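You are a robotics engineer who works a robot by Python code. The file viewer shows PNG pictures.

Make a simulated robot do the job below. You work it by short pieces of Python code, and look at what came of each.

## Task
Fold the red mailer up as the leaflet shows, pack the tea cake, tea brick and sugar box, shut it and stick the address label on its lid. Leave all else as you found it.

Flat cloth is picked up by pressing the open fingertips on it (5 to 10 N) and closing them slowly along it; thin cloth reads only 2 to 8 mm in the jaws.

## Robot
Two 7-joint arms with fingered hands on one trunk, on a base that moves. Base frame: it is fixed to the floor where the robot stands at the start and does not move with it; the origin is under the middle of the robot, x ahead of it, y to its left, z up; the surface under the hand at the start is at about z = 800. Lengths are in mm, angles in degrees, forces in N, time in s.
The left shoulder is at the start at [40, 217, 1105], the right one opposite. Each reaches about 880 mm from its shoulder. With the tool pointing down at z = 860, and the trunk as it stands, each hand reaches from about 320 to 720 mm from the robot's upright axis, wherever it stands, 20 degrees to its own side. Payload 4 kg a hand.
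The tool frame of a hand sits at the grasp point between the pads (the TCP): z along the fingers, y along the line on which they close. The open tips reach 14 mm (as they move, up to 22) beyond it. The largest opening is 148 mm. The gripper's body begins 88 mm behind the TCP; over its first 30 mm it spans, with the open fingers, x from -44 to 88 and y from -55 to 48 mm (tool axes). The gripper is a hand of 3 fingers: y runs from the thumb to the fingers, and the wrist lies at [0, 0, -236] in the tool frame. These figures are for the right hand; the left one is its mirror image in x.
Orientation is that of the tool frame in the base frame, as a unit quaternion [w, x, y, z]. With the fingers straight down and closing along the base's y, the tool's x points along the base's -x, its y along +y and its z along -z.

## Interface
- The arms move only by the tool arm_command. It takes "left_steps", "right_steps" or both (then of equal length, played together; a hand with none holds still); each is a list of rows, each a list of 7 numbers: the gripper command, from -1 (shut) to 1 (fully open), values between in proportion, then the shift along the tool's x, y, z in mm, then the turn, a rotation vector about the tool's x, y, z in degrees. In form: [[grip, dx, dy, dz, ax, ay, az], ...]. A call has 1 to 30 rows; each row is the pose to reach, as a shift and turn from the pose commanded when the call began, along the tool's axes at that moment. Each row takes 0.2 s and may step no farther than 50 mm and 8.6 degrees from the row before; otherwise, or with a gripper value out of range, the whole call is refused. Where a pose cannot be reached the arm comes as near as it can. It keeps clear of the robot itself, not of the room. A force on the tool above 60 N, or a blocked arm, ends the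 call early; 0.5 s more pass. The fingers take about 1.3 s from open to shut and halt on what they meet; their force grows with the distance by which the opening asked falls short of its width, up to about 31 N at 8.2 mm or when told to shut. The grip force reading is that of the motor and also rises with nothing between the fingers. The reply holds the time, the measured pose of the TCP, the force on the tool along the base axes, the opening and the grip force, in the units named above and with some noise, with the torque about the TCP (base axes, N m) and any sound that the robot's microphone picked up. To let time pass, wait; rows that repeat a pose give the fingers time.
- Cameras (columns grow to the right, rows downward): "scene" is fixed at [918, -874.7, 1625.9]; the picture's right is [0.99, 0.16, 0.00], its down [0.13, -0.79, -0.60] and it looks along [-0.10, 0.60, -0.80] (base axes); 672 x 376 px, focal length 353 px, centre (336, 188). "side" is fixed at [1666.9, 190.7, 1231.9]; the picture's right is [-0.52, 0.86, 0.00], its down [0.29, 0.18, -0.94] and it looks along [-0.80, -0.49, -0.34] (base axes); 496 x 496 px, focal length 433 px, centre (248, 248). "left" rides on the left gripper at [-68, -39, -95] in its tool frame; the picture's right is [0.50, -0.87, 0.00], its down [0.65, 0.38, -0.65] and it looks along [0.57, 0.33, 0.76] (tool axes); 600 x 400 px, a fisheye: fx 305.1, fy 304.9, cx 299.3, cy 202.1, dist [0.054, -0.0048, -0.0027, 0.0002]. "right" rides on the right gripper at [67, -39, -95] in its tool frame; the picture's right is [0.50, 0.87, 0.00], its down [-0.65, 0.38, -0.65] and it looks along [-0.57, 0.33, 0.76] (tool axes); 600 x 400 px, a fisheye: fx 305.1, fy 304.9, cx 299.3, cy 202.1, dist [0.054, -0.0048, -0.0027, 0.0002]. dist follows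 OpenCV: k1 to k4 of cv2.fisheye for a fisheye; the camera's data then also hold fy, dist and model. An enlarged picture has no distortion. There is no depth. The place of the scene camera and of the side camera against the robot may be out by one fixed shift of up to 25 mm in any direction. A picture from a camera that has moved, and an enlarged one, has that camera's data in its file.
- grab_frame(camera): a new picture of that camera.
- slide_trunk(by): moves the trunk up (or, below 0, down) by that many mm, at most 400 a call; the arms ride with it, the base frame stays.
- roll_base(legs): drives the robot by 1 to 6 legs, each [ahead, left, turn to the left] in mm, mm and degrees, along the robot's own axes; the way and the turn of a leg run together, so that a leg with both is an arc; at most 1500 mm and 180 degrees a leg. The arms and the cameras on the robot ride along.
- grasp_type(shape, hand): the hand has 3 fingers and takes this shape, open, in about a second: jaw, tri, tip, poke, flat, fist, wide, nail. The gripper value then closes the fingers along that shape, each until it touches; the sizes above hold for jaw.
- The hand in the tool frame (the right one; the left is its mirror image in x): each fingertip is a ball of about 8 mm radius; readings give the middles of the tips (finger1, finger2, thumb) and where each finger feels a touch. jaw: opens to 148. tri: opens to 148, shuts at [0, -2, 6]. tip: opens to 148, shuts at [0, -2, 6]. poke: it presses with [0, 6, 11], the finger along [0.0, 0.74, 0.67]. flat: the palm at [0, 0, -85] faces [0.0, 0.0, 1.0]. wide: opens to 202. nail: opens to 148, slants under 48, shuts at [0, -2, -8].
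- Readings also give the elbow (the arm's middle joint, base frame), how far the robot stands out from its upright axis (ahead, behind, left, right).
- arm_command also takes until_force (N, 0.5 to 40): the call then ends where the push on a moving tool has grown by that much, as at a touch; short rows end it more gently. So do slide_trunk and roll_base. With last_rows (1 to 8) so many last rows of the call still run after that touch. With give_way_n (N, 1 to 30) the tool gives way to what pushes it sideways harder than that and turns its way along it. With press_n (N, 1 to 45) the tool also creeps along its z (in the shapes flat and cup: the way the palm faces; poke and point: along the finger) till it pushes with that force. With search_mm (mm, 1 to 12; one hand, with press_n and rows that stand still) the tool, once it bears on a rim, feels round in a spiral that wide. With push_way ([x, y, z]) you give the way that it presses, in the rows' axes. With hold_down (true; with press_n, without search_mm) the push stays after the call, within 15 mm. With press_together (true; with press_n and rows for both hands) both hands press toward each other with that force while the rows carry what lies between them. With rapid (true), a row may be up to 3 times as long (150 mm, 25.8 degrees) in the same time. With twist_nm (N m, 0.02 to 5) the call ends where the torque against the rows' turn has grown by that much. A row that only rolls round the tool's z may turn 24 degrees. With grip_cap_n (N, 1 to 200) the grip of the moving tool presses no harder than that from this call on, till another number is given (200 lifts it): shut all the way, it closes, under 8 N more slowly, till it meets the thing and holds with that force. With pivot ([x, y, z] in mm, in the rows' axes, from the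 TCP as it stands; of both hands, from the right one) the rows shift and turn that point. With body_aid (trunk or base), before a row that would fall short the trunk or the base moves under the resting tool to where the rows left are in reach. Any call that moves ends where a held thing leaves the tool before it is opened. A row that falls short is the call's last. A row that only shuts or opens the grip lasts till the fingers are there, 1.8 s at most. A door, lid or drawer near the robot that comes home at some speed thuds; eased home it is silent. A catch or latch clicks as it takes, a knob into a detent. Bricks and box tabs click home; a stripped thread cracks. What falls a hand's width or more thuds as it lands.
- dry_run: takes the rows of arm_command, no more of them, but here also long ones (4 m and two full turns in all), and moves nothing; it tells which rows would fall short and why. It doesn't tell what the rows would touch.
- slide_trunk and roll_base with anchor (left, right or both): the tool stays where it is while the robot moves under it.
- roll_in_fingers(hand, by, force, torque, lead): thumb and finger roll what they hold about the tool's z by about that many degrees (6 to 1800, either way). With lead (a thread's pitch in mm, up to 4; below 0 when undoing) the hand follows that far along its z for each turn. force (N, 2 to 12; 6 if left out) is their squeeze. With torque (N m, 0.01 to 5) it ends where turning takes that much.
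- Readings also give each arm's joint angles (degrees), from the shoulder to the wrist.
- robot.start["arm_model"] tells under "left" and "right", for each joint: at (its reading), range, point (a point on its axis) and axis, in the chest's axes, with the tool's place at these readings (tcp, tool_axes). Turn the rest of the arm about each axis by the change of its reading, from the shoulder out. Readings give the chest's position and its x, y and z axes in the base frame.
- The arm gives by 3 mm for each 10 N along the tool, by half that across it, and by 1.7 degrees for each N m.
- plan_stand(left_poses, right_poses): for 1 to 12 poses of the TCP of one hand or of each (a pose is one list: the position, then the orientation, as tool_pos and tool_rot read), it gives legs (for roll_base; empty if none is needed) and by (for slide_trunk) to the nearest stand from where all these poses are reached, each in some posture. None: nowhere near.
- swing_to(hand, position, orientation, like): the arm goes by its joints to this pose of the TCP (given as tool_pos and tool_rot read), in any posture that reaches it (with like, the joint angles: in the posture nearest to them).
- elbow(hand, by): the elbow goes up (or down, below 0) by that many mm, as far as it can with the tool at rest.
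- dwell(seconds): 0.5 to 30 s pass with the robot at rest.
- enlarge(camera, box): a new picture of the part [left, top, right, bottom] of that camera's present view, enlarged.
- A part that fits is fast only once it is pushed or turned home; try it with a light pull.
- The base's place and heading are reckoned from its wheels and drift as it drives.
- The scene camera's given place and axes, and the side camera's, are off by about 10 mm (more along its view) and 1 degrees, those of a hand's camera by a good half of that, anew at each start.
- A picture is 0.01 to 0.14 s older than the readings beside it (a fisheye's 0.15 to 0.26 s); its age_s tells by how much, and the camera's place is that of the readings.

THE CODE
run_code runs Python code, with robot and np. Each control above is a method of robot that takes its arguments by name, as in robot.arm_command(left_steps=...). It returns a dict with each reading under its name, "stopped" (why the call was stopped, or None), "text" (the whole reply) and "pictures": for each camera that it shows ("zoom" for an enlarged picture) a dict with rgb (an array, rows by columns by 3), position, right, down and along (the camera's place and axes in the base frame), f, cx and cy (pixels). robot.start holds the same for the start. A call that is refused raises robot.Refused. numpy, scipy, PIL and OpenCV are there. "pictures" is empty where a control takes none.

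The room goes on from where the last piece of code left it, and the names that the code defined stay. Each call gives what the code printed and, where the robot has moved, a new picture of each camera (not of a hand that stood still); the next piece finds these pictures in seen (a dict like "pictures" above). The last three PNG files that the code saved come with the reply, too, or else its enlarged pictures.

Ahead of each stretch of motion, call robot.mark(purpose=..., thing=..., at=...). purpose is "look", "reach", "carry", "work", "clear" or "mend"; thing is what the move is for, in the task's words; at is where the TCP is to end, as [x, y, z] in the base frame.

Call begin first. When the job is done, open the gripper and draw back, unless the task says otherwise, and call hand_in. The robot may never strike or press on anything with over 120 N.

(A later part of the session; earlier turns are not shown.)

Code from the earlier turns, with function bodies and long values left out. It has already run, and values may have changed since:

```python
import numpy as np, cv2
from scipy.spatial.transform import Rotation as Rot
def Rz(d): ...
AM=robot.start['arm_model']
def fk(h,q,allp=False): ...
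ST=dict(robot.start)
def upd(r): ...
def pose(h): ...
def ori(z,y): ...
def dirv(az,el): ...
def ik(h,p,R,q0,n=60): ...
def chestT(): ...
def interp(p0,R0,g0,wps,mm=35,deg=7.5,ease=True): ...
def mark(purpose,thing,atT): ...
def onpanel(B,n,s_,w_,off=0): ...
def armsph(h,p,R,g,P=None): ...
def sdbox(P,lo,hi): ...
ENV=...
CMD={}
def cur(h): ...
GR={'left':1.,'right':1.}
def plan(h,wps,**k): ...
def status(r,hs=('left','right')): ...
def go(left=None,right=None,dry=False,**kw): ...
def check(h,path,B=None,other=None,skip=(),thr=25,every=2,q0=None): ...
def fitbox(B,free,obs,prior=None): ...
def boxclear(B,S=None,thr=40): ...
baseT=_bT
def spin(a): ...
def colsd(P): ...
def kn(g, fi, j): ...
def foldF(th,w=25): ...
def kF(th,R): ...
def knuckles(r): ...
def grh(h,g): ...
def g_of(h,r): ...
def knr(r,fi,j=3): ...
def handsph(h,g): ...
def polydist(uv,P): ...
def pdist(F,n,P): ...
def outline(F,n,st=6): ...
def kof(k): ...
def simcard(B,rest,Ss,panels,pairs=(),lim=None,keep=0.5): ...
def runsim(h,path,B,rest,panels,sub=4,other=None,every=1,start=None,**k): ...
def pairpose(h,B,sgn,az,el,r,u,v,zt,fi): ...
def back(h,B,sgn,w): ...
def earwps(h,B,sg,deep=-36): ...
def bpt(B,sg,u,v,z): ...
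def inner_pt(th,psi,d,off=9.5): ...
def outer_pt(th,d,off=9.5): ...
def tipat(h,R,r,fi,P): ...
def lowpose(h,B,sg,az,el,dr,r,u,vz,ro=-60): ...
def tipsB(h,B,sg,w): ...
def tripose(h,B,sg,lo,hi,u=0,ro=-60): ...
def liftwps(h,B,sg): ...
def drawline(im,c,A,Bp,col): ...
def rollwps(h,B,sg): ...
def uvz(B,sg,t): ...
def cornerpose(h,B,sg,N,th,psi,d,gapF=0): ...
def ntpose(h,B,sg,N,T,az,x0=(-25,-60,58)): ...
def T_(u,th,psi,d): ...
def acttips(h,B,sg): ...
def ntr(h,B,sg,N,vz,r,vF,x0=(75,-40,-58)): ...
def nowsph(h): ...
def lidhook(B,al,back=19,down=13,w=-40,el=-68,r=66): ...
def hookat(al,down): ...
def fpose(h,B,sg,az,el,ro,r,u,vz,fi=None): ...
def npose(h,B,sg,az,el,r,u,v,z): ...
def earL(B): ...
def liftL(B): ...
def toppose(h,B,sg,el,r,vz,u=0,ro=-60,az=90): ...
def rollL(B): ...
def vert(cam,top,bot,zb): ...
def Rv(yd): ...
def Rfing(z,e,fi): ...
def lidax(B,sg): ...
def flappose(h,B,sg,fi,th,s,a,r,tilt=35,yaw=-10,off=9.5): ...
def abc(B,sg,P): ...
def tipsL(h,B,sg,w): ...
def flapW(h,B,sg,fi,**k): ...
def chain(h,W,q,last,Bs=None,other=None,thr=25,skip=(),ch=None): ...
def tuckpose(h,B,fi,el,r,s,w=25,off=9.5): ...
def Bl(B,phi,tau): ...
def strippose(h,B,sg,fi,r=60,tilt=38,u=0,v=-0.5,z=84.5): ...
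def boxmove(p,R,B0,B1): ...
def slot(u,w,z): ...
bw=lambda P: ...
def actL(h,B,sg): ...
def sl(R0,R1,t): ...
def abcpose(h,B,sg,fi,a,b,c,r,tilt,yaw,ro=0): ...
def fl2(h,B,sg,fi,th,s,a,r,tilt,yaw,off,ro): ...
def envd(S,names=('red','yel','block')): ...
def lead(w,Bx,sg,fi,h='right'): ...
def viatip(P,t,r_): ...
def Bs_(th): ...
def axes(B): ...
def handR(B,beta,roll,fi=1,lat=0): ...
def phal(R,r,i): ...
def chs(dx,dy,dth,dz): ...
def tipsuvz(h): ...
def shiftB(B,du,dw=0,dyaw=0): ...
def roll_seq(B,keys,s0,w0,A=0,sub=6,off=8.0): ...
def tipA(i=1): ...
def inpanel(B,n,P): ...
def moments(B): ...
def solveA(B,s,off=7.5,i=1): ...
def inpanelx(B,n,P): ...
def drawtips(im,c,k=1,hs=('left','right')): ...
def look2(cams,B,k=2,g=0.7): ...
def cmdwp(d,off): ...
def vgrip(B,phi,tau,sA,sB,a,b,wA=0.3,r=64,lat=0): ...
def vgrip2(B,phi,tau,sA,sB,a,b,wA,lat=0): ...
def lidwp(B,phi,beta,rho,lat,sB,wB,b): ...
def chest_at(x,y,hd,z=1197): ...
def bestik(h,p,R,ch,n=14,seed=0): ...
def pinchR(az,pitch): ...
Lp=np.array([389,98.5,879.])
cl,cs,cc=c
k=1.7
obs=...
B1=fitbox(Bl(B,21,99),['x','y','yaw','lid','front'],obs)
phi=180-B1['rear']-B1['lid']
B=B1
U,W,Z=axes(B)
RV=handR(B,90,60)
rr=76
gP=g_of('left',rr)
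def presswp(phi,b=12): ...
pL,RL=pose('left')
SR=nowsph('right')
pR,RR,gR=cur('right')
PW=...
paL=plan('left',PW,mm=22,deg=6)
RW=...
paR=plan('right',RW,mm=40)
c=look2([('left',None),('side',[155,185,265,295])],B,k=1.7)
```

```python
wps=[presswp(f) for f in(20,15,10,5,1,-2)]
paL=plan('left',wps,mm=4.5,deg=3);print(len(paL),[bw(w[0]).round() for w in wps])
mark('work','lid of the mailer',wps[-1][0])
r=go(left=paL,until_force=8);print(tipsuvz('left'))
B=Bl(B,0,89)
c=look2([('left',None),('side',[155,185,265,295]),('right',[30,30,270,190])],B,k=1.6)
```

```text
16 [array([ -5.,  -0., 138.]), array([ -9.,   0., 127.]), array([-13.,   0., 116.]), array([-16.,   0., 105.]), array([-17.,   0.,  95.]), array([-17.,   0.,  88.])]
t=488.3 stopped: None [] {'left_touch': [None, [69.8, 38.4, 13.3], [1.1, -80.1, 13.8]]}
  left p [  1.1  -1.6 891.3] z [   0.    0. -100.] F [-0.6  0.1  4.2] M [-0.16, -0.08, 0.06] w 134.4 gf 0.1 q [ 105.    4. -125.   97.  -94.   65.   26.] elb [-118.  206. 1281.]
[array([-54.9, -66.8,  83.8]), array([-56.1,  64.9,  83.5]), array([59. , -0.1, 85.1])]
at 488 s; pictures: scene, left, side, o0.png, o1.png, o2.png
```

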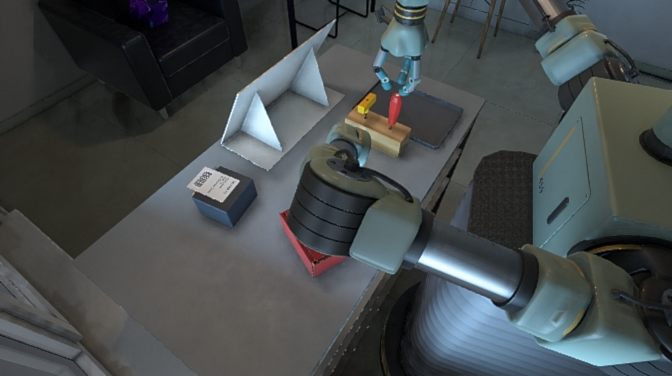

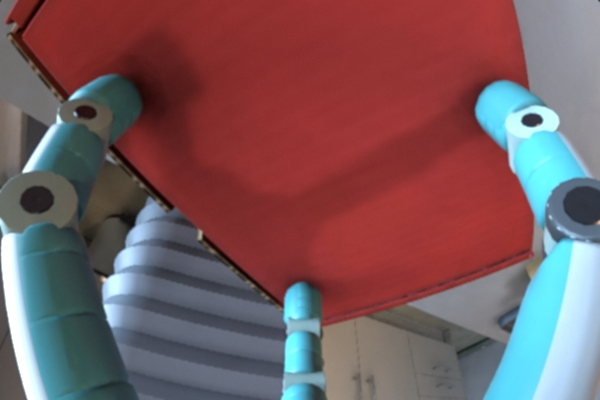

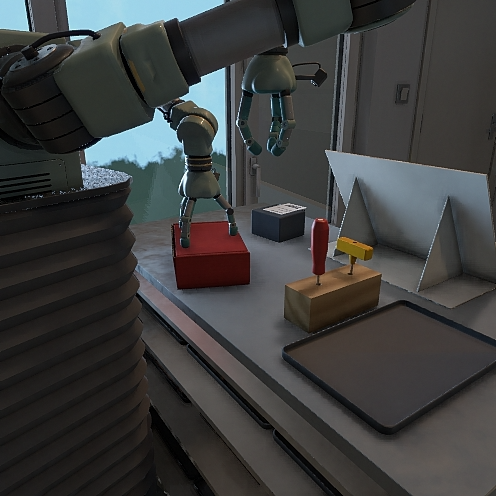

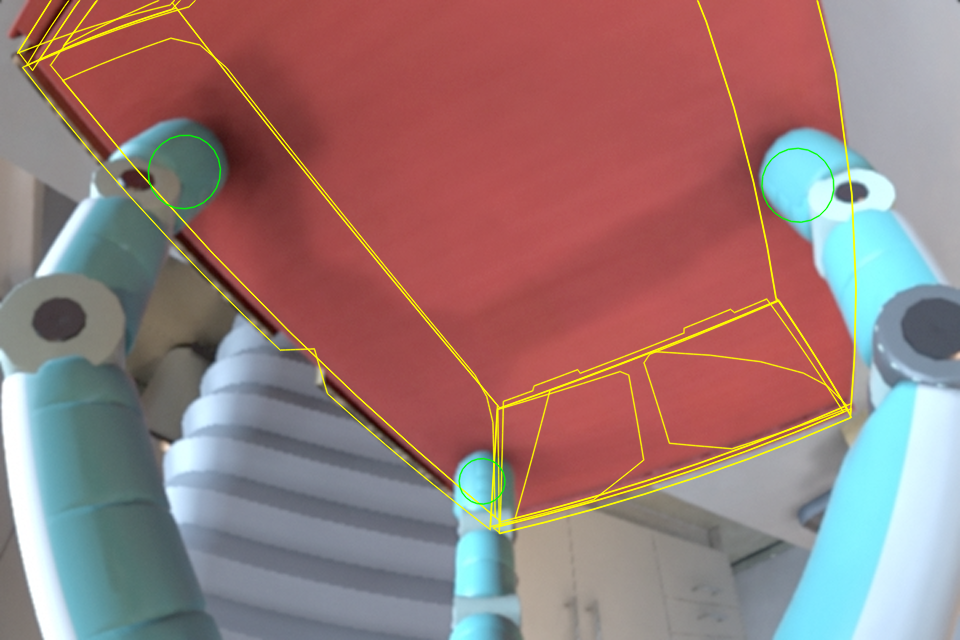

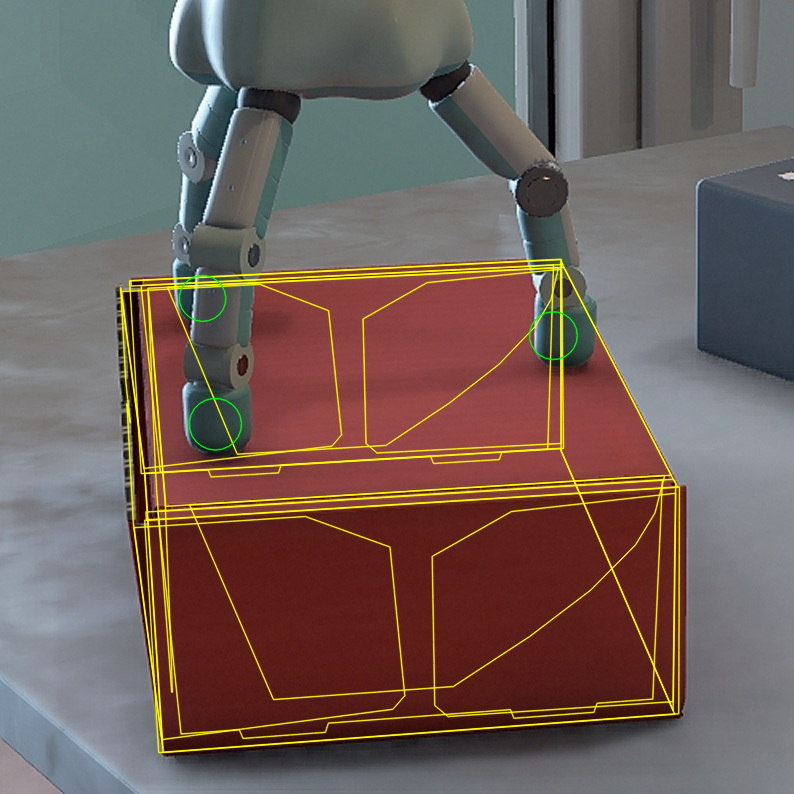

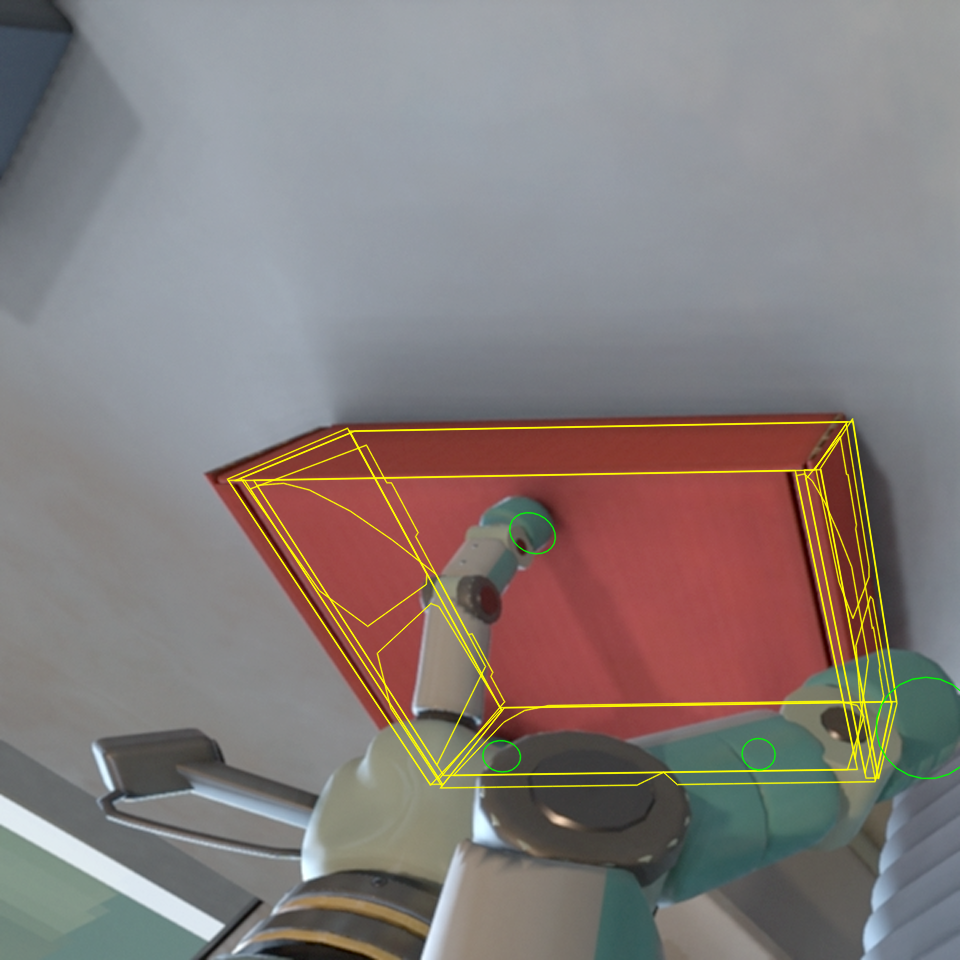

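```python
pL,RL=pose('left');U,W,Z=axes(B)
mid=(np.array(ST['left_fingertips'][0])+np.array(ST['left_fingertips'][1]))/2
Pm=pL+RL@mid
def dragwp(x,y,yaw,tilt):
    b=dict(B,x=x,y=y,yaw=yaw);P,R=boxmove(Pm,RL,B,b);U2,W2,_=axes(b)
    R=Rot.from_rotvec(W2*np.radians(tilt)).as_matrix()@R
    return (P-R@mid,R,GR['left']),b
DK=[(35,70,162,1),(70,165,171,1),(125,250,179,4),(185,288,180,18),(255,292,180,35)]
DW=[dragwp(*k) for k in DK]
print([(w[1][:,2].round(2)) for w,b in DW][-1])
q=np.array(ST['left_joint angles']);last=cur('left');SR=nowsph('right')
for w,b in DW:
    print(boxclear(b,thr=60),end='');q,last=chain('left',[w],q,last,None,SR,60)
```

```text
[ 0.6 -0.  -0.8]
  [ 19.  76. 892.] [ 105.   13. -128.   95.  -94.   64.   22.] elb [-137.  258. 1278.] e0 
  [ 53. 168. 892.] [ 104.   20. -130.   85.  -90.   67.   12.] elb [-156.  298. 1267.] e0 
base-disp:54 rear-disp:53 lid-disp:53 earRp-disp:53 dustp-disp:55 sidep-disp:53 stripp-disp:53 innerp-disp:57  [107. 251. 894.] [ 100.   22. -129.   66.  -85.   70.   -1.] elb [-158.  308. 1243.] e0 
base-disp:16 rear-disp:19 lid-disp:27 earRp-disp:19 dustp-disp:27 sidep-disp:16 stripp-disp:16 innerp-disp:23  [164. 288. 903.] [  98.   25. -125.   61.  -88.   57.    2.] elb [-167.  323. 1228.] e0 
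base-disp:20 rear-disp:23 lid-disp:31 earFp-disp:23 earRp-disp:23 dustp-disp:31 sidep-disp:20 stripp-disp:20 innerp-disp:27  [227. 292. 912.] [  94.   25. -122.   59.  -94.   38.   13.] elb [-166.  324. 1207.] e0
at 488 s; pictures: none, as the robot has not moved
```

```python
CMD.pop('left',None);p0,R0,g0=cur('left')
pc=p0+[0,0,-1.5]
DK=[(35,70,162,1),(70,165,171,1.5),(120,252,180,2)]
DW=[dragwp(*k) for k in DK]
paL=[(p0+[0,0,-1.0],R0,g0),(p0+[0,0,-2.0],R0,g0),(p0+[0,0,-2.0],R0,g0)]+interp(p0+[0,0,-2.0],R0,g0,[(w[0]+[0,0,-2],)+w[1:] for w,b in DW],mm=17,deg=3)
print(len(paL))
mark('carry','red mailer',paL[-1][0])
r=go(left=paL,press_n=10,push_way=[float(v) for v in R0.T@[0,0,-1]]);print([l for l in r['text'].split('\n') if 'press' in l])
B1=DW[-1][1]
c=look2([('left',None),('scene',[150,170,370,330]),('side',[170,170,330,270])],B1,k=1.5)
```

```text
21
t=493.2 stopped: None [] {'left_touch': [[-70.8, 40.4, 13.5], [71.5, 39.8, 13.3], [-0.6, -74.8, 13.0]]}
  left p [102.5 250.7 889.1] z [   3.    0. -100.] F [-2.2 -3.8  9. ] M [-0.02, 0.32, -0.03] w 136.0 gf 0.1 q [ 100.   22. -129.   66.  -86.   72.   -1.] elb [-158.  310. 1240.]
[]
at 493 s; pictures: scene, left, side, o0.png, o1.png, o2.png
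```

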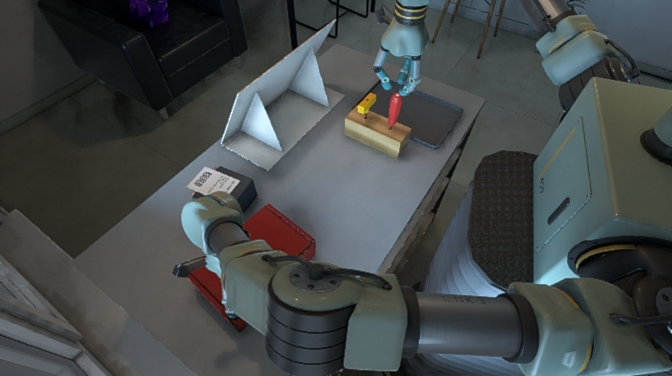

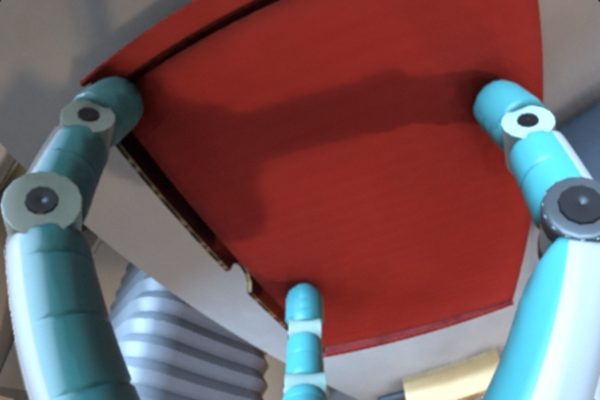

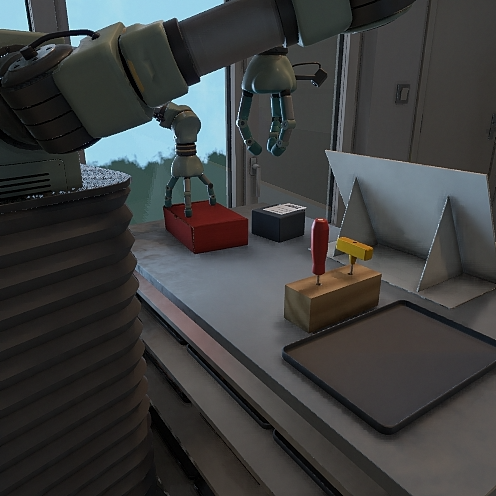

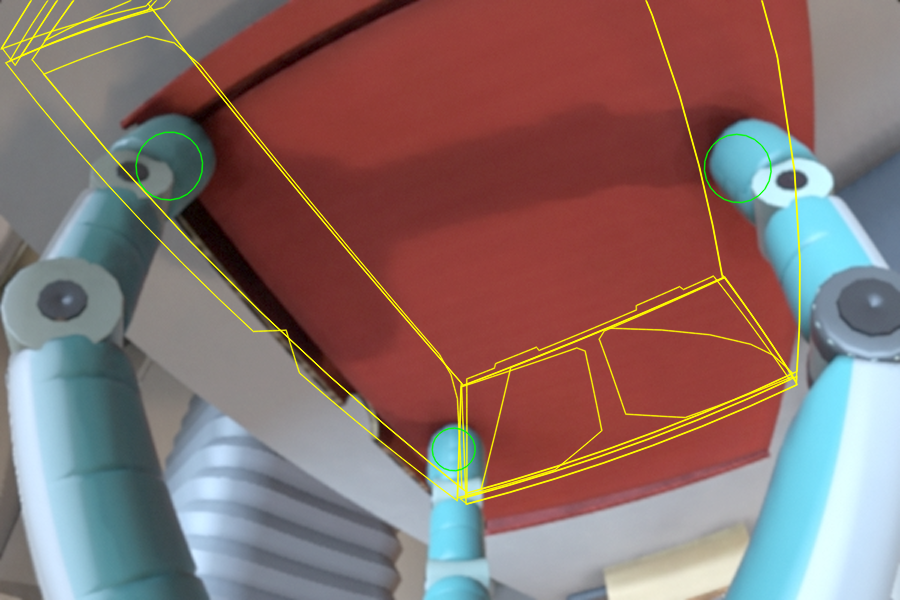

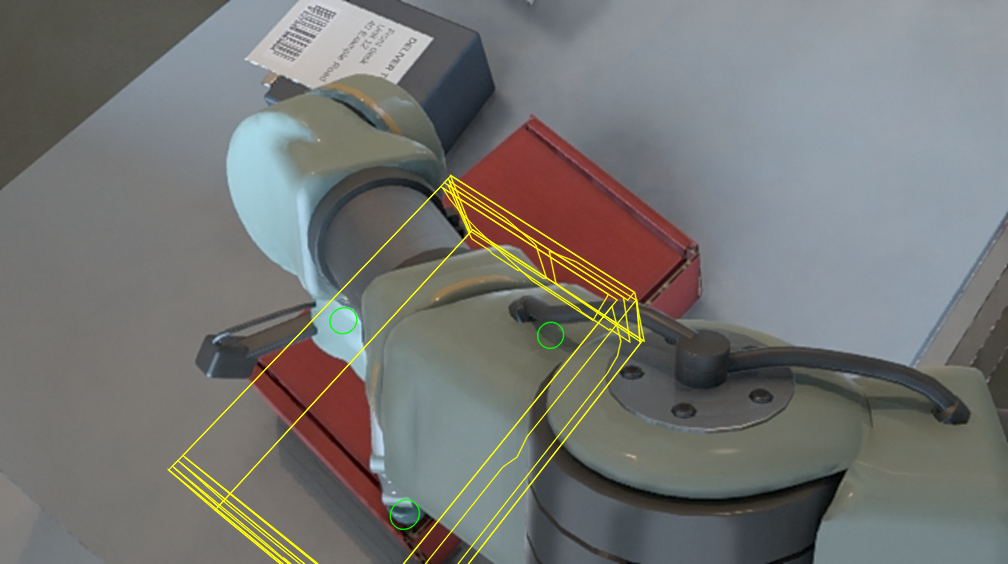

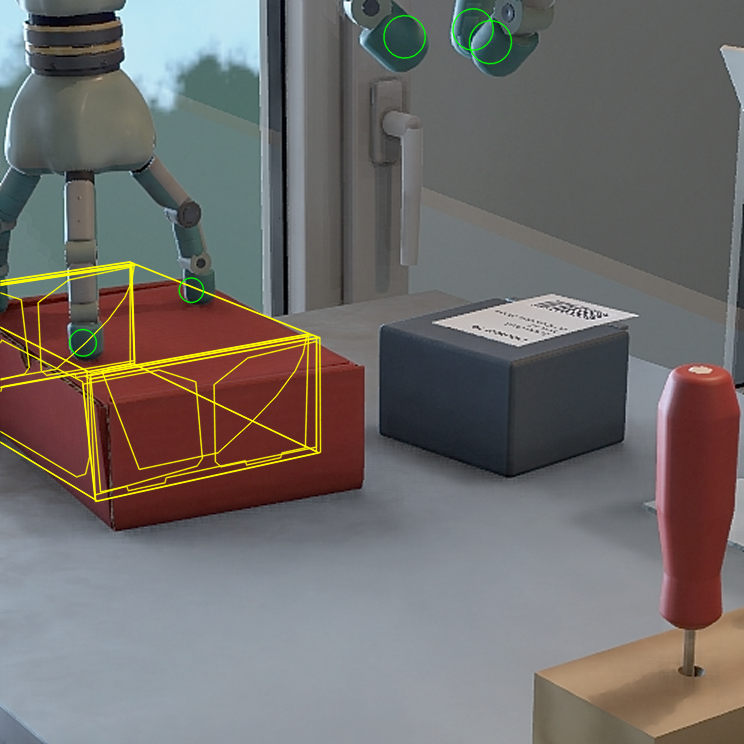

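```python
cl,cc,cs=c;k=1.5
obs=[(cc,533/k,116/k,'sidep',76,-78),(cc,697/k,247/k,'sidep',76,78),(cs,364/k,366/k,'sidep',76,-78,-1.5),(cs,114/k,529/k,'base',78.2,123,-1.5),(cs,362/k,489/k,'base',-78.2,123,-1.5),(cl,122/k,125/k,'sidem',76,78,-1),(cl,768/k,457/k,'sidep',76,-78)]
B1=fitbox(dict(B1,y=205),['x','y','yaw'],obs);B=B1;print(tipsuvz('left'))
c=look2([('left',None),('scene',[150,170,370,330]),('side',[150,180,270,270])],B1,k=1.5)
```

```text
{'x': np.float64(121.7), 'y': np.float64(194.9), 'yaw': np.float64(172.8)} res [2.9 4.2 2.5 1.4 1.3 5.5 4.3]
[array([ -73.2, -112.9,   80.3]), array([-55.4,  17.3,  80.3]), array([ 48.7, -61.6,  83.2])]
at 493 s; pictures: o0.png, o1.png, o2.png
```

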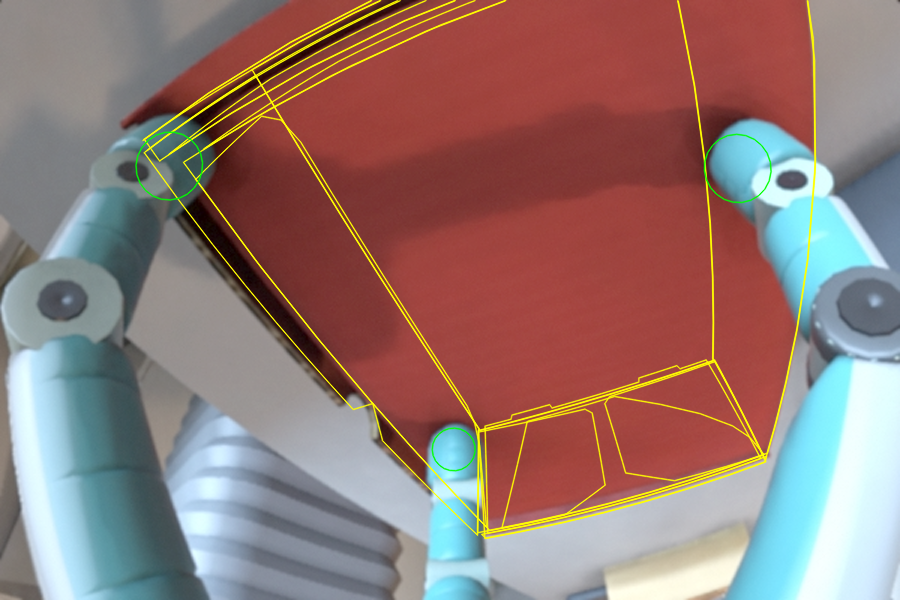

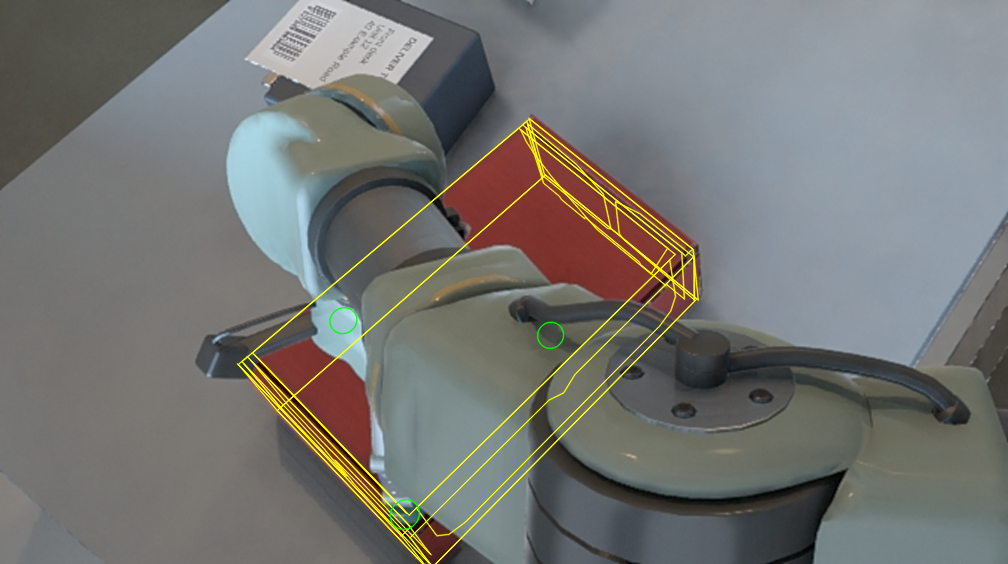

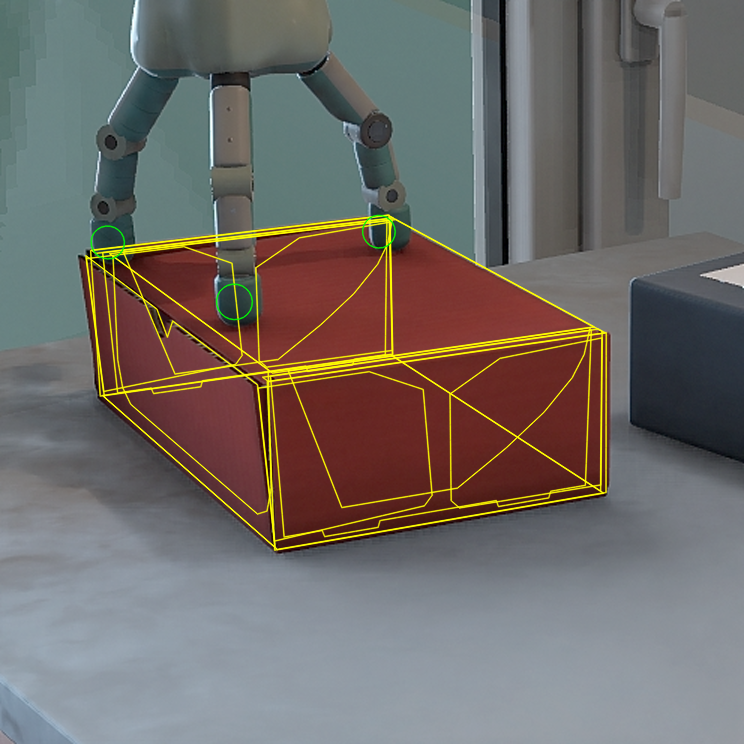

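```python
CMD.pop('left',None);p0,R0,g0=cur('left')
paL=[(p0+[0.5*i/24*10,100*i/24,-2.5],R0,g0) for i in range(1,25)]+[(p0+[5,100,-2.5],R0,g0)]*2
o=check('left',paL,None,None,thr=60,every=12)
mark('carry','red mailer',paL[-1][0])
r=go(left=paL,press_n=11,push_way=[float(v) for v in R0.T@[0,0,-1]])
B1=dict(B,x=B['x']+5,y=B['y']+97)
c=look2([('left',None),('scene',[130,190,350,350]),('side',[150,170,270,260])],B1,k=1.5)
```

```text
0 [103. 255. 887.] [  99.   21. -128.   63.  -85.   73.   -3.] elb [-156.  305. 1234.]  
12 [105. 305. 887.] [  97.   23. -129.   55.  -84.   75.  -13.] elb [-162.  316. 1224.]  
24 [108. 351. 887.] [  95.   24. -128.   45.  -82.   79.  -24.] elb [-163.  318. 1210.]  
25 [108. 351. 887.] [  95.   24. -128.   45.  -82.   79.  -24.] elb [-163.  318. 1210.]  
t=499.0 stopped: None [] {'left_touch': [[-71.1, 38.8, 13.0], [70.1, 39.4, 12.8], [0.6, -75.7, 12.8]]}
  left p [109.  350.3 889.3] z [   3.   -0. -100.] F [-0.8 -4.8 11. ] M [-0.23, 0.4, 0.12] w 135.3 gf 0.0 q [  96.   25. -128.   48.  -83.   79.  -22.] elb [-167.  329. 1212.]
at 499 s; pictures: scene, left, side, o0.png, o1.png, o2.png
```

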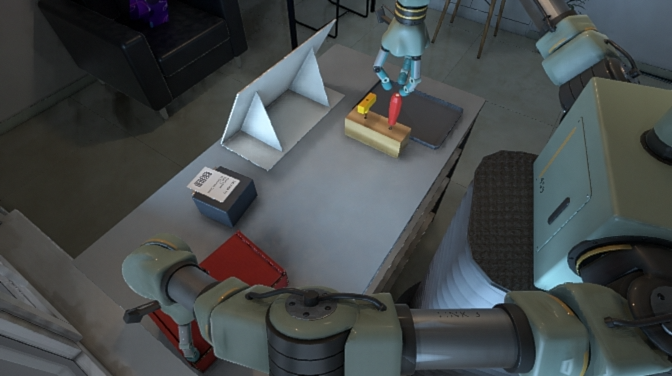

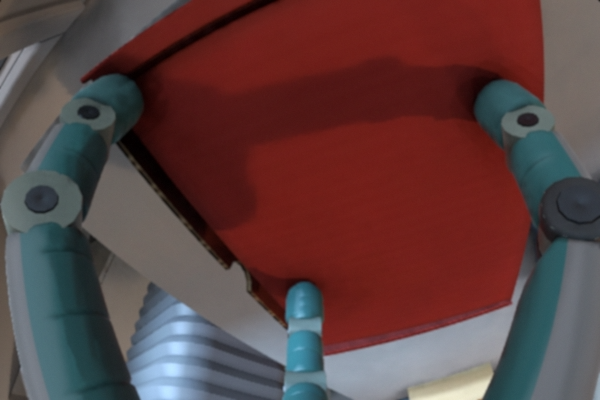

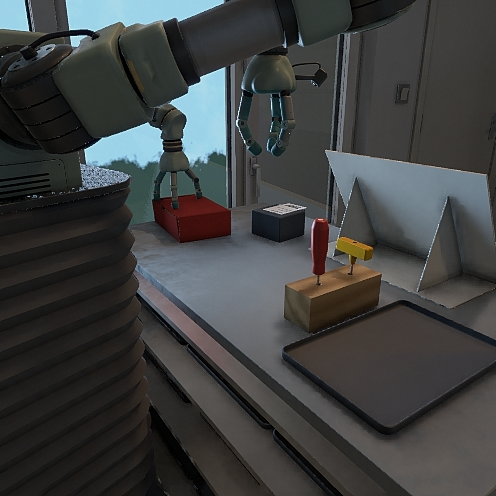

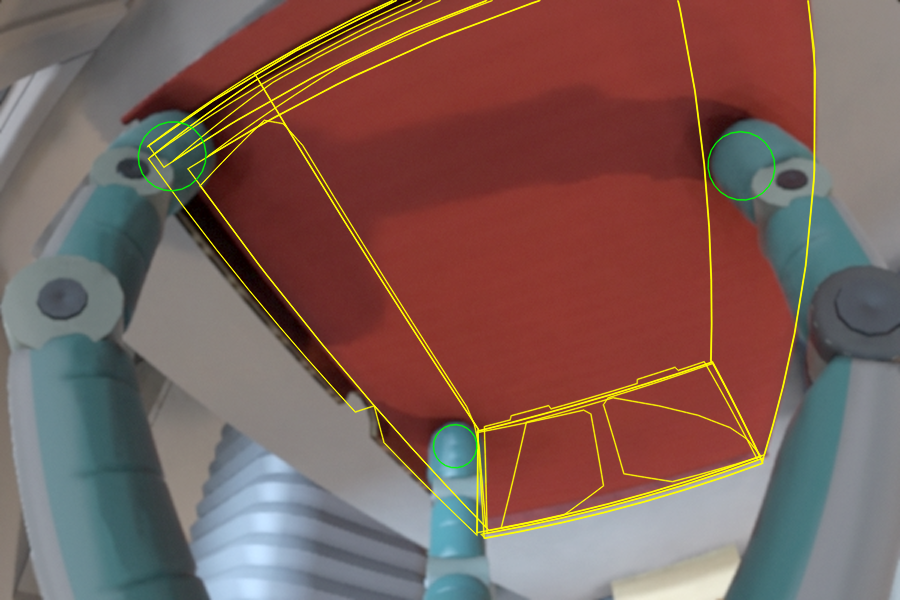

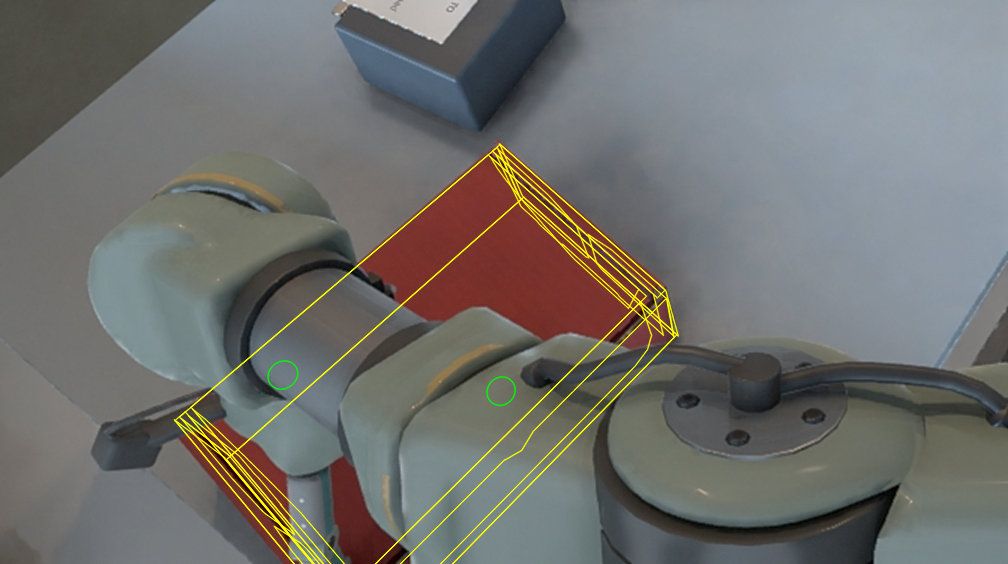

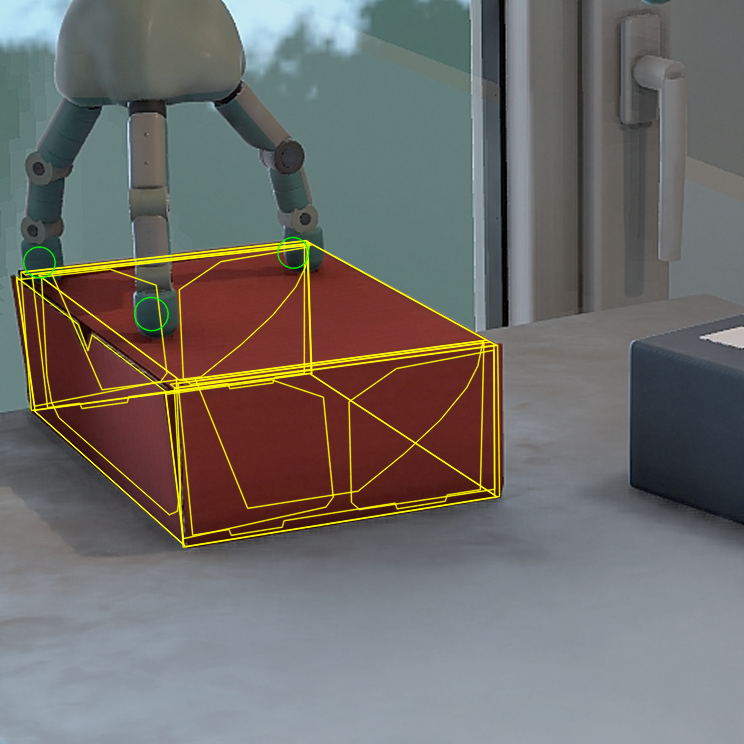

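```python
B=dict(B1,y=293)
def allik(h,p,R,ch,n=30,seed=0):
    rs=np.random.RandomState(seed);cp,cR=ch;rg=np.array(AM[h]['range']);out=[]
    for i in range(n):
        s=np.array([rs.uniform(20,120),rs.uniform(0,60),rs.uniform(-130,-50),rs.uniform(70,130),rs.uniform(-160,160),rs.uniform(-140,140),rs.uniform(-150,150)])
        q,e=ik(h,cR.T@(p-cp),cR.T@R,s,n=70)
        if e<1:
            P=fk(h,q,True)[2]@cR.T+cp;m=np.minimum(q-rg[:,0],rg[:,1]-q).min();out.append((m,q,P))
    return out
ch=chest_at(830,130,168,z=1150)
for nm,p,R in[('pick',Lp,pinchR(188,0)),('place',np.array([349,274,905.]),pinchR(180,15))]:
    o=sorted(allik('left',p,R,ch,n=40),key=lambda x:(x[1][5]>0,x[2][3][2]))
    print(nm)
    for m,q,P in o[::2]:print('   ',round(m),q.round(),P[3].round())
```

```text
pick
    20 [   6.   15.  -61.  124.  -41. -105. -140.] [ 681. -129.  795.]
    20 [  18.   20.  -75.  124.  -24. -128. -123.] [ 611. -141.  819.]
    20 [  24.   21.  -81.  124.  -15. -139. -113.] [ 584. -141.  831.]
    1 [  33.   22.  -92.  124.   10. -163.  -88.] [ 542. -135.  855.]
    0 [  33.   22.  -92.  124.   11. -164.  -87.] [ 541. -135.  856.]
    20 [ 11.  18. -66. 124.  69. 114. -29.] [ 653. -136.  803.]
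    20 [ 17.  20. -73. 124.  66. 125. -33.] [ 620. -141.  815.]
    0 [-24. -23. -18. 124.  86.  29. -13.] [887.  54. 836.]
    0 [-24. -23. -18. 124.  86.  29. -13.] [888.  54. 836.]
    7 [ 31.  22. -90. 124.  48. 157. -50.] [ 548. -137.  851.]
    4 [ 32.  22. -91. 124.  46. 160. -52.] [ 545. -136.  853.]
    1 [ 33.  22. -92. 124.  44. 163. -55.] [ 541. -135.  856.]
place
    8 [  14.  -14.  -51.  109.  -30.  -98. -164.] [673.  58. 816.]
    20 [  40.   -1.  -78.  109.   19. -144. -112.] [520.  15. 877.]
    15 [  43.   -1.  -81.  109.   25. -149. -106.] [509.  15. 887.]
    1 [  50.    0.  -88.  109.   45. -163.  -85.] [480.  16. 917.]
    4 [  89.  -12. -127.  109.  100. -160.  -27.] [ 426.  103. 1127.]
    1 [ 100.  -22. -138.  109.   94. -136.  -32.] [ 457.  149. 1186.]
    0 [ 101.  -23. -139.  109.   94. -133.  -32.] [ 463.  155. 1192.]
    0 [  4. -23. -41. 109.  91.  79. -44.] [739.  96. 825.]
    8 [ 47.  -0. -84. 109.  81. 156. -49.] [493.  15. 902.]
    3 [ 49.   0. -87. 109.  79. 161. -51.] [483.  16. 913.]
    0 [  88.  -12. -126.  109.  133.  164.    6.] [ 424.   98. 1120.]
    8 [  93.  -15. -130.  109.  151.  152.   24.] [ 434.  117. 1148.]
    1 [  96.  -18. -134.  109.  163.  143.   36.] [ 444.  133. 1168.]
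at 499 s; pictures: none, as the robot has not moved
```

```python
import time
t0=time.time()
ENV['wall']=([-100,505,0],[2000,700,2500])
def score(h,p,R,ch,seeds,g=-0.8):
    cp,cR=ch;rg=np.array(AM[h]['range']);best=(-99,None,None,None)
    for s in seeds:
        q,e=ik(h,cR.T@(p-cp),cR.T@R,s,n=45)
        if e>1: continue
        P=fk(h,q,True)[2]@cR.T+cp;m=min(np.minimum(q-rg[:,0],rg[:,1]-q).min(),abs(q[5])-15)
        S=armsph(h,p,R,g,P);S=S[S[:,4]>=7] if False else S[np.isin(S[:,4],(5,7,8,9))]
        d=min((sdbox(S[:,:3],*ENV[n])-S[:,3]).min() for n in('table','leaflet','wall','disp'))
        sc=min(m,d/1.5)
        if sc>best[0]:best=(sc,q,P,d)
    return best
def seedsL(h):
    s=1 if h=='right' else -1
    return [np.array([a,15,b,115,c,-120,-10 if h=='right' else -115],float) for a,b,c in((25,-80,-20),(55,-95,15),(85,-115,35))]
res=[]
for H,O in(('right','left'),('left','right')):
  for X in(860,930):
    for Y in(-30,40,110,155):
      for hd in(155,170,185):
        ch=chest_at(X,Y,hd,z=1200)
        a=score(H,Lp,pinchR(188,10),ch,seedsL(H))
        if a[0]<5: continue
        b=score(H,np.array([349,274,905.]),pinchR(180,20),ch,seedsL(H))
        if b[0]<5: continue
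        sh=ch[0]+ch[1]@[35,215 if O=='left' else -215,0];best=(-99,)
        for el in(75,55):
            az=np.degrees(np.arctan2(274-sh[1],260-sh[0]))
            R=ori(dirv(az,-el),dirv(az+90,0));s0=np.array([100,15,-110,80,-110,80,0.])
            c_=score(O,np.array([260,274,890.]),R,ch,[s0])
            if c_[0]>best[0]:best=c_+(el,)
        res.append((min(a[0],b[0],best[0]),H,X,Y,hd,a,b,best))
res.sort(key=lambda x:-x[0]);print(time.time()-t0)
for r_ in res[:10]:
    print(round(r_[0]),r_[1:5],'\n   pick',round(r_[5][0]),r_[5][1].round(),r_[5][2][3].round(),'\n   place',round(r_[6][0]),r_[6][1].round(),r_[6][2][3].round(),'\n   pin',round(r_[7][0]),r_[7][1].round() if len(r_[7])>1 else '',r_[7][-1])
```

```text
3.625831127166748
22 ('left', 930, 155, 170) 
   pick 30 [  29.   25.  -71.  114.   -7. -115. -119.] [ 662. -145.  905.] 
   place 26 [  41.    3.  -68.   96.    7. -111. -131.] [613.   3. 931.] 
   pin 22 [  84.   -1.  -98.   41. -117.   79.   93.] 75
22 ('left', 930, 40, 155) 
   pick 36 [  23.   17.  -61.  108.   -8. -126. -118.] [ 629. -146.  880.] 
   place 22 [  41.   -1.  -60.   84.    4. -116. -126.] [592.  -0. 936.] 
   pin 22 [  78.   -1.  -91.   52. -137.   62.  112.] 55
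20 ('left', 930, 110, 170) 
   pick 35 [  30.   18.  -71.  109.   -7. -117. -120.] [ 659. -145.  896.] 
   place 20 [  54.   -1.  -84.   87.   23. -118. -112.] [570.  -5. 988.] 
   pin 27 [  84.    4.  -97.   45. -118.   79.   95.] 75
18 ('left', 860, 40, 155) 
   pick 30 [  16.   13.  -64.  114.  -14. -133. -118.] [ 607. -141.  858.] 
   place 18 [  33.   -5.  -60.   92.   -0. -125. -126.] [570.   6. 907.] 
   pin 22 [  84.   -1.  -98.   53. -121.   80.  100.] 75
17 ('left', 930, 110, 155) 
   pick 26 [  19.   28.  -60.  118.   -7. -125. -116.] [ 630. -147.  889.] 
   place 31 [  36.    8.  -58.   99.    6. -119. -128.] [587.   4. 915.] 
   pin 17 [  78.   -6.  -91.   51. -137.   62.  111.] 55
16 ('left', 860, 110, 155) 
   pick 20 [  12.   24.  -62.  124.  -13. -133. -116.] [ 607. -143.  866.] 
   place 26 [  28.    4.  -59.  107.    1. -128. -128.] [566.  13. 886.] 
   pin 16 [  84.   -7.  -98.   52. -121.   81.   99.] 75
15 ('left', 930, -30, 155) 
   pick 30 [  28.    7.  -62.   97.  -10. -125. -117.] [ 631. -146.  884.] 
   place 15 [  57.   -8.  -79.   65.   23. -116. -108.] [ 568.   -4. 1009.] 
   pin 26 [  78.    3.  -90.   49. -135.   61.  110.] 55
11 ('left', 860, 155, 155) 
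   pick 15 [   8.   31.  -61.  129.  -12. -132. -114.] [ 608. -146.  880.] 
   place 22 [  25.   10.  -58.  115.    3. -129. -129.] [565.  16. 879.] 
   pin 11 [  84.  -12.  -98.   49. -121.   81.   97.] 75
11 ('left', 930, 155, 155) 
   pick 22 [  16.   35.  -59.  122.   -6. -124. -114.] [ 632. -148.  904.] 
   place 33 [  33.   15.  -57.  107.    8. -121. -128.] [586.   6. 909.] 
   pin 11 [  77.  -11.  -92.   49. -136.   62.  109.] 55
10 ('left', 930, 40, 170) 
   pick 32 [  42.    9.  -85.   98.   10. -131. -102.] [ 610. -148.  929.] 
   place 10 [  57.  -13.  -87.   70.   22. -111. -112.] [ 586.   -4. 1010.] 
   pin 34 [  85.   11.  -97.   46. -118.   79.   96.] 75
at 499 s; pictures: none, as the robot has not moved
```

```python
U,W,Z=axes(B);CMD.pop('left',None);pL,RL=pose('left');gP=GR['left'];rr=grh('left',gP)
m=(knr(rr,0)+knr(rr,1))/2
def pushwp(b,u,z,beta,w=0):
    U,W,Z=axes(b);R=handR(b,beta,60);P=np.array([b['x'],b['y'],0])+U*u+W*w;P[2]=z
    return (P-R@m,R,gP)
RS=[(pL+[-3,-3,20],RL,gP),pushwp(B,-100,908,70,-20),pushwp(B,-113,880,55,-3),pushwp(B,-104,848,50)]
paL=plan('left',RS,mm=20,deg=6);o=check('left',paL,B,None,thr=30,every=1)
Bp=[dict(B,x=x,y=y,yaw=yw) for x,y,yw in((127,293,173),(170,292,176),(230,293,179),(315,294,179))]
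PU=[pushwp(b,-91,848,50) for b in Bp]
q,last=chain('left',PU,o[-1][0],paL[-1],Bp,None,40)
print([boxclear(b,thr=30) for b in Bp])
```

```text
0 [108. 349. 902.] [  96.   24. -128.   46.  -82.   80.  -24.] elb [-165.  320. 1220.]  innerm/tip2:9 stripm/tip2:9 lid/tip2:9 dustm/tip2:9 tuck/tip2:10 sidem/tip2:10 earFm/tip2:12 front/tip2:13 rear/tipT:27
1 [103. 345. 913.] [  99.   28. -128.   55.  -84.   76.  -19.] elb [-180.  337. 1236.]  lid/tip2:18 tuck/tip2:18 innerm/tip2:19 stripm/tip2:19 dustm/tip2:19 sidem/tip2:21 front/tip2:21 earFm/tip2:23
2 [ 91. 338. 920.] [ 103.   34. -127.   69.  -87.   67.  -10.] elb [-208.  365. 1251.]  tuck/tip1:23 lid/tip1:23 front/tip2:23 stripm/tip2:24 innerm/tip2:25 dustm/tip2:27 sidem/tip2:27 earFm/tip2:28
3 [ 76. 329. 925.] [ 105.   39. -128.   80.  -92.   60.   -1.] elb [-235.  387. 1261.]  front/tip1:26 tuck/tip1:27 lid/tip1:27
4 [ 64. 321. 927.] [ 107.   44. -128.   90.  -98.   53.    7.] elb [-259.  404. 1263.]  front/tip1:28
5 [ 54. 315. 923.] [ 107.   48. -129.   97. -106.   46.   17.] elb [-280.  418. 1260.]  front/tip1:27
6 [ 45. 310. 915.] [ 106.   51. -130.  103. -118.   41.   30.] elb [-298.  430. 1248.]  front/tip1:24
7 [ 43. 306. 904.] [ 102.   54. -128.  106. -131.   37.   40.] elb [-310.  438. 1230.]  front/tip2:20 tuck/tip1:30 lid/tip1:30
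8 [ 46. 303. 886.] [  96.   55. -125.  106. -141.   36.   47.] elb [-313.  440. 1208.]  front/tip1:16 tuck/tip2:24 lid/tip2:30
9 [ 49. 303. 877.] [  94.   55. -123.  105. -144.   35.   49.] elb [-313.  440. 1198.]  front/tip1:13 tuck/tip2:21
  [ 62. 301. 877.] [  94.   53. -123.  103. -143.   34.   49.] elb [-301.  435. 1198.] e0 front/tip1:1 tuck/tip2:8 lid/f1:22 base/tip2:39 table/tip2:40
  [104. 297. 877.] [  93.   46. -122.   95. -139.   34.   50.] elb [-264.  414. 1197.] e0 front/tip1:1 tuck/tip2:8 lid/f1:22 base/tip2:39 table/tip2:40
  [164. 294. 877.] [  92.   37. -122.   81. -128.   32.   46.] elb [-217.  378. 1195.] e0 front/tip1:1 tuck/tip2:8 lid/f1:22 base/tip2:39 table/tip2:40
  [249. 295. 877.] [  87.   23. -119.   51.  -92.   30.   10.] elb [-160.  310. 1166.] e0 front/tip1:1 tuck/tip2:8 lid/f1:22 base/tip2:39 table/tip2:40
['', 'base-disp:22 rear-disp:23 lid-disp:29 earRp-disp:23 sidep-disp:21 stripp-disp:21 innerp-disp:28', 'base-disp:20 rear-disp:23 earRp-disp:23 sidep-disp:20 stripp-disp:20 innerp-disp:27', 'base-disp:21 rear-disp:24 earFp-disp:25 earRp-disp:24 sidep-disp:21 stripp-disp:21 innerp-disp:28']
at 499 s; pictures: none, as the robot has not moved
```

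```python
r=upd(robot.dwell(seconds=3));status(r,('left',))
CMD.pop('left',None);pL,RL=pose('left')
RS=[(pL+[-3,-3,26],RL,gP),pushwp(B,-100,914,72,-20),pushwp(B,-116,886,59,-3),pushwp(B,-106,853,55)]
paL=plan('left',RS,mm=20,deg=6)
mark('reach','red mailer',RS[-1][0])
r=go(left=paL);CMD.pop('left',None);print(tipsuvz('left'))
c=look2([('left',None),('scene',[130,190,350,350]),('side',[140,170,260,260])],B,k=1.5)
```

```text
t=502.1 stopped: None [] {'left_touch': [[-70.7, 38.1, 12.2], [69.9, 41.0, 13.1], None]}
  left p [109.1 350.8 889.2] z [   3.   -1. -100.] F [-0.5 -3.8 10.7] M [-0.22, 0.42, 0.06] w 134.8 gf 0.1 q [  96.   25. -128.   48.  -82.   79.  -23.] elb [-167.  329. 1212.]
t=505.4 stopped: None [] {}
  left p [ 46.6 305.3 871.9] z [ 57.  -7. -82.] F [-0.7 -0.4 -0.1] M [0.05, 0.01, -0.02] w 137.1 gf 0.0 q [  94.   54. -121.  105. -136.   40.   39.] elb [-308.  442. 1197.]
[array([-108.7,  -68.4,   44.1]), array([-109. ,   63.7,   43.1]), array([-15.5,  -1.9, 109.1])]
at 505 s; pictures: scene, left, side, o0.png, o1.png, o2.png
```

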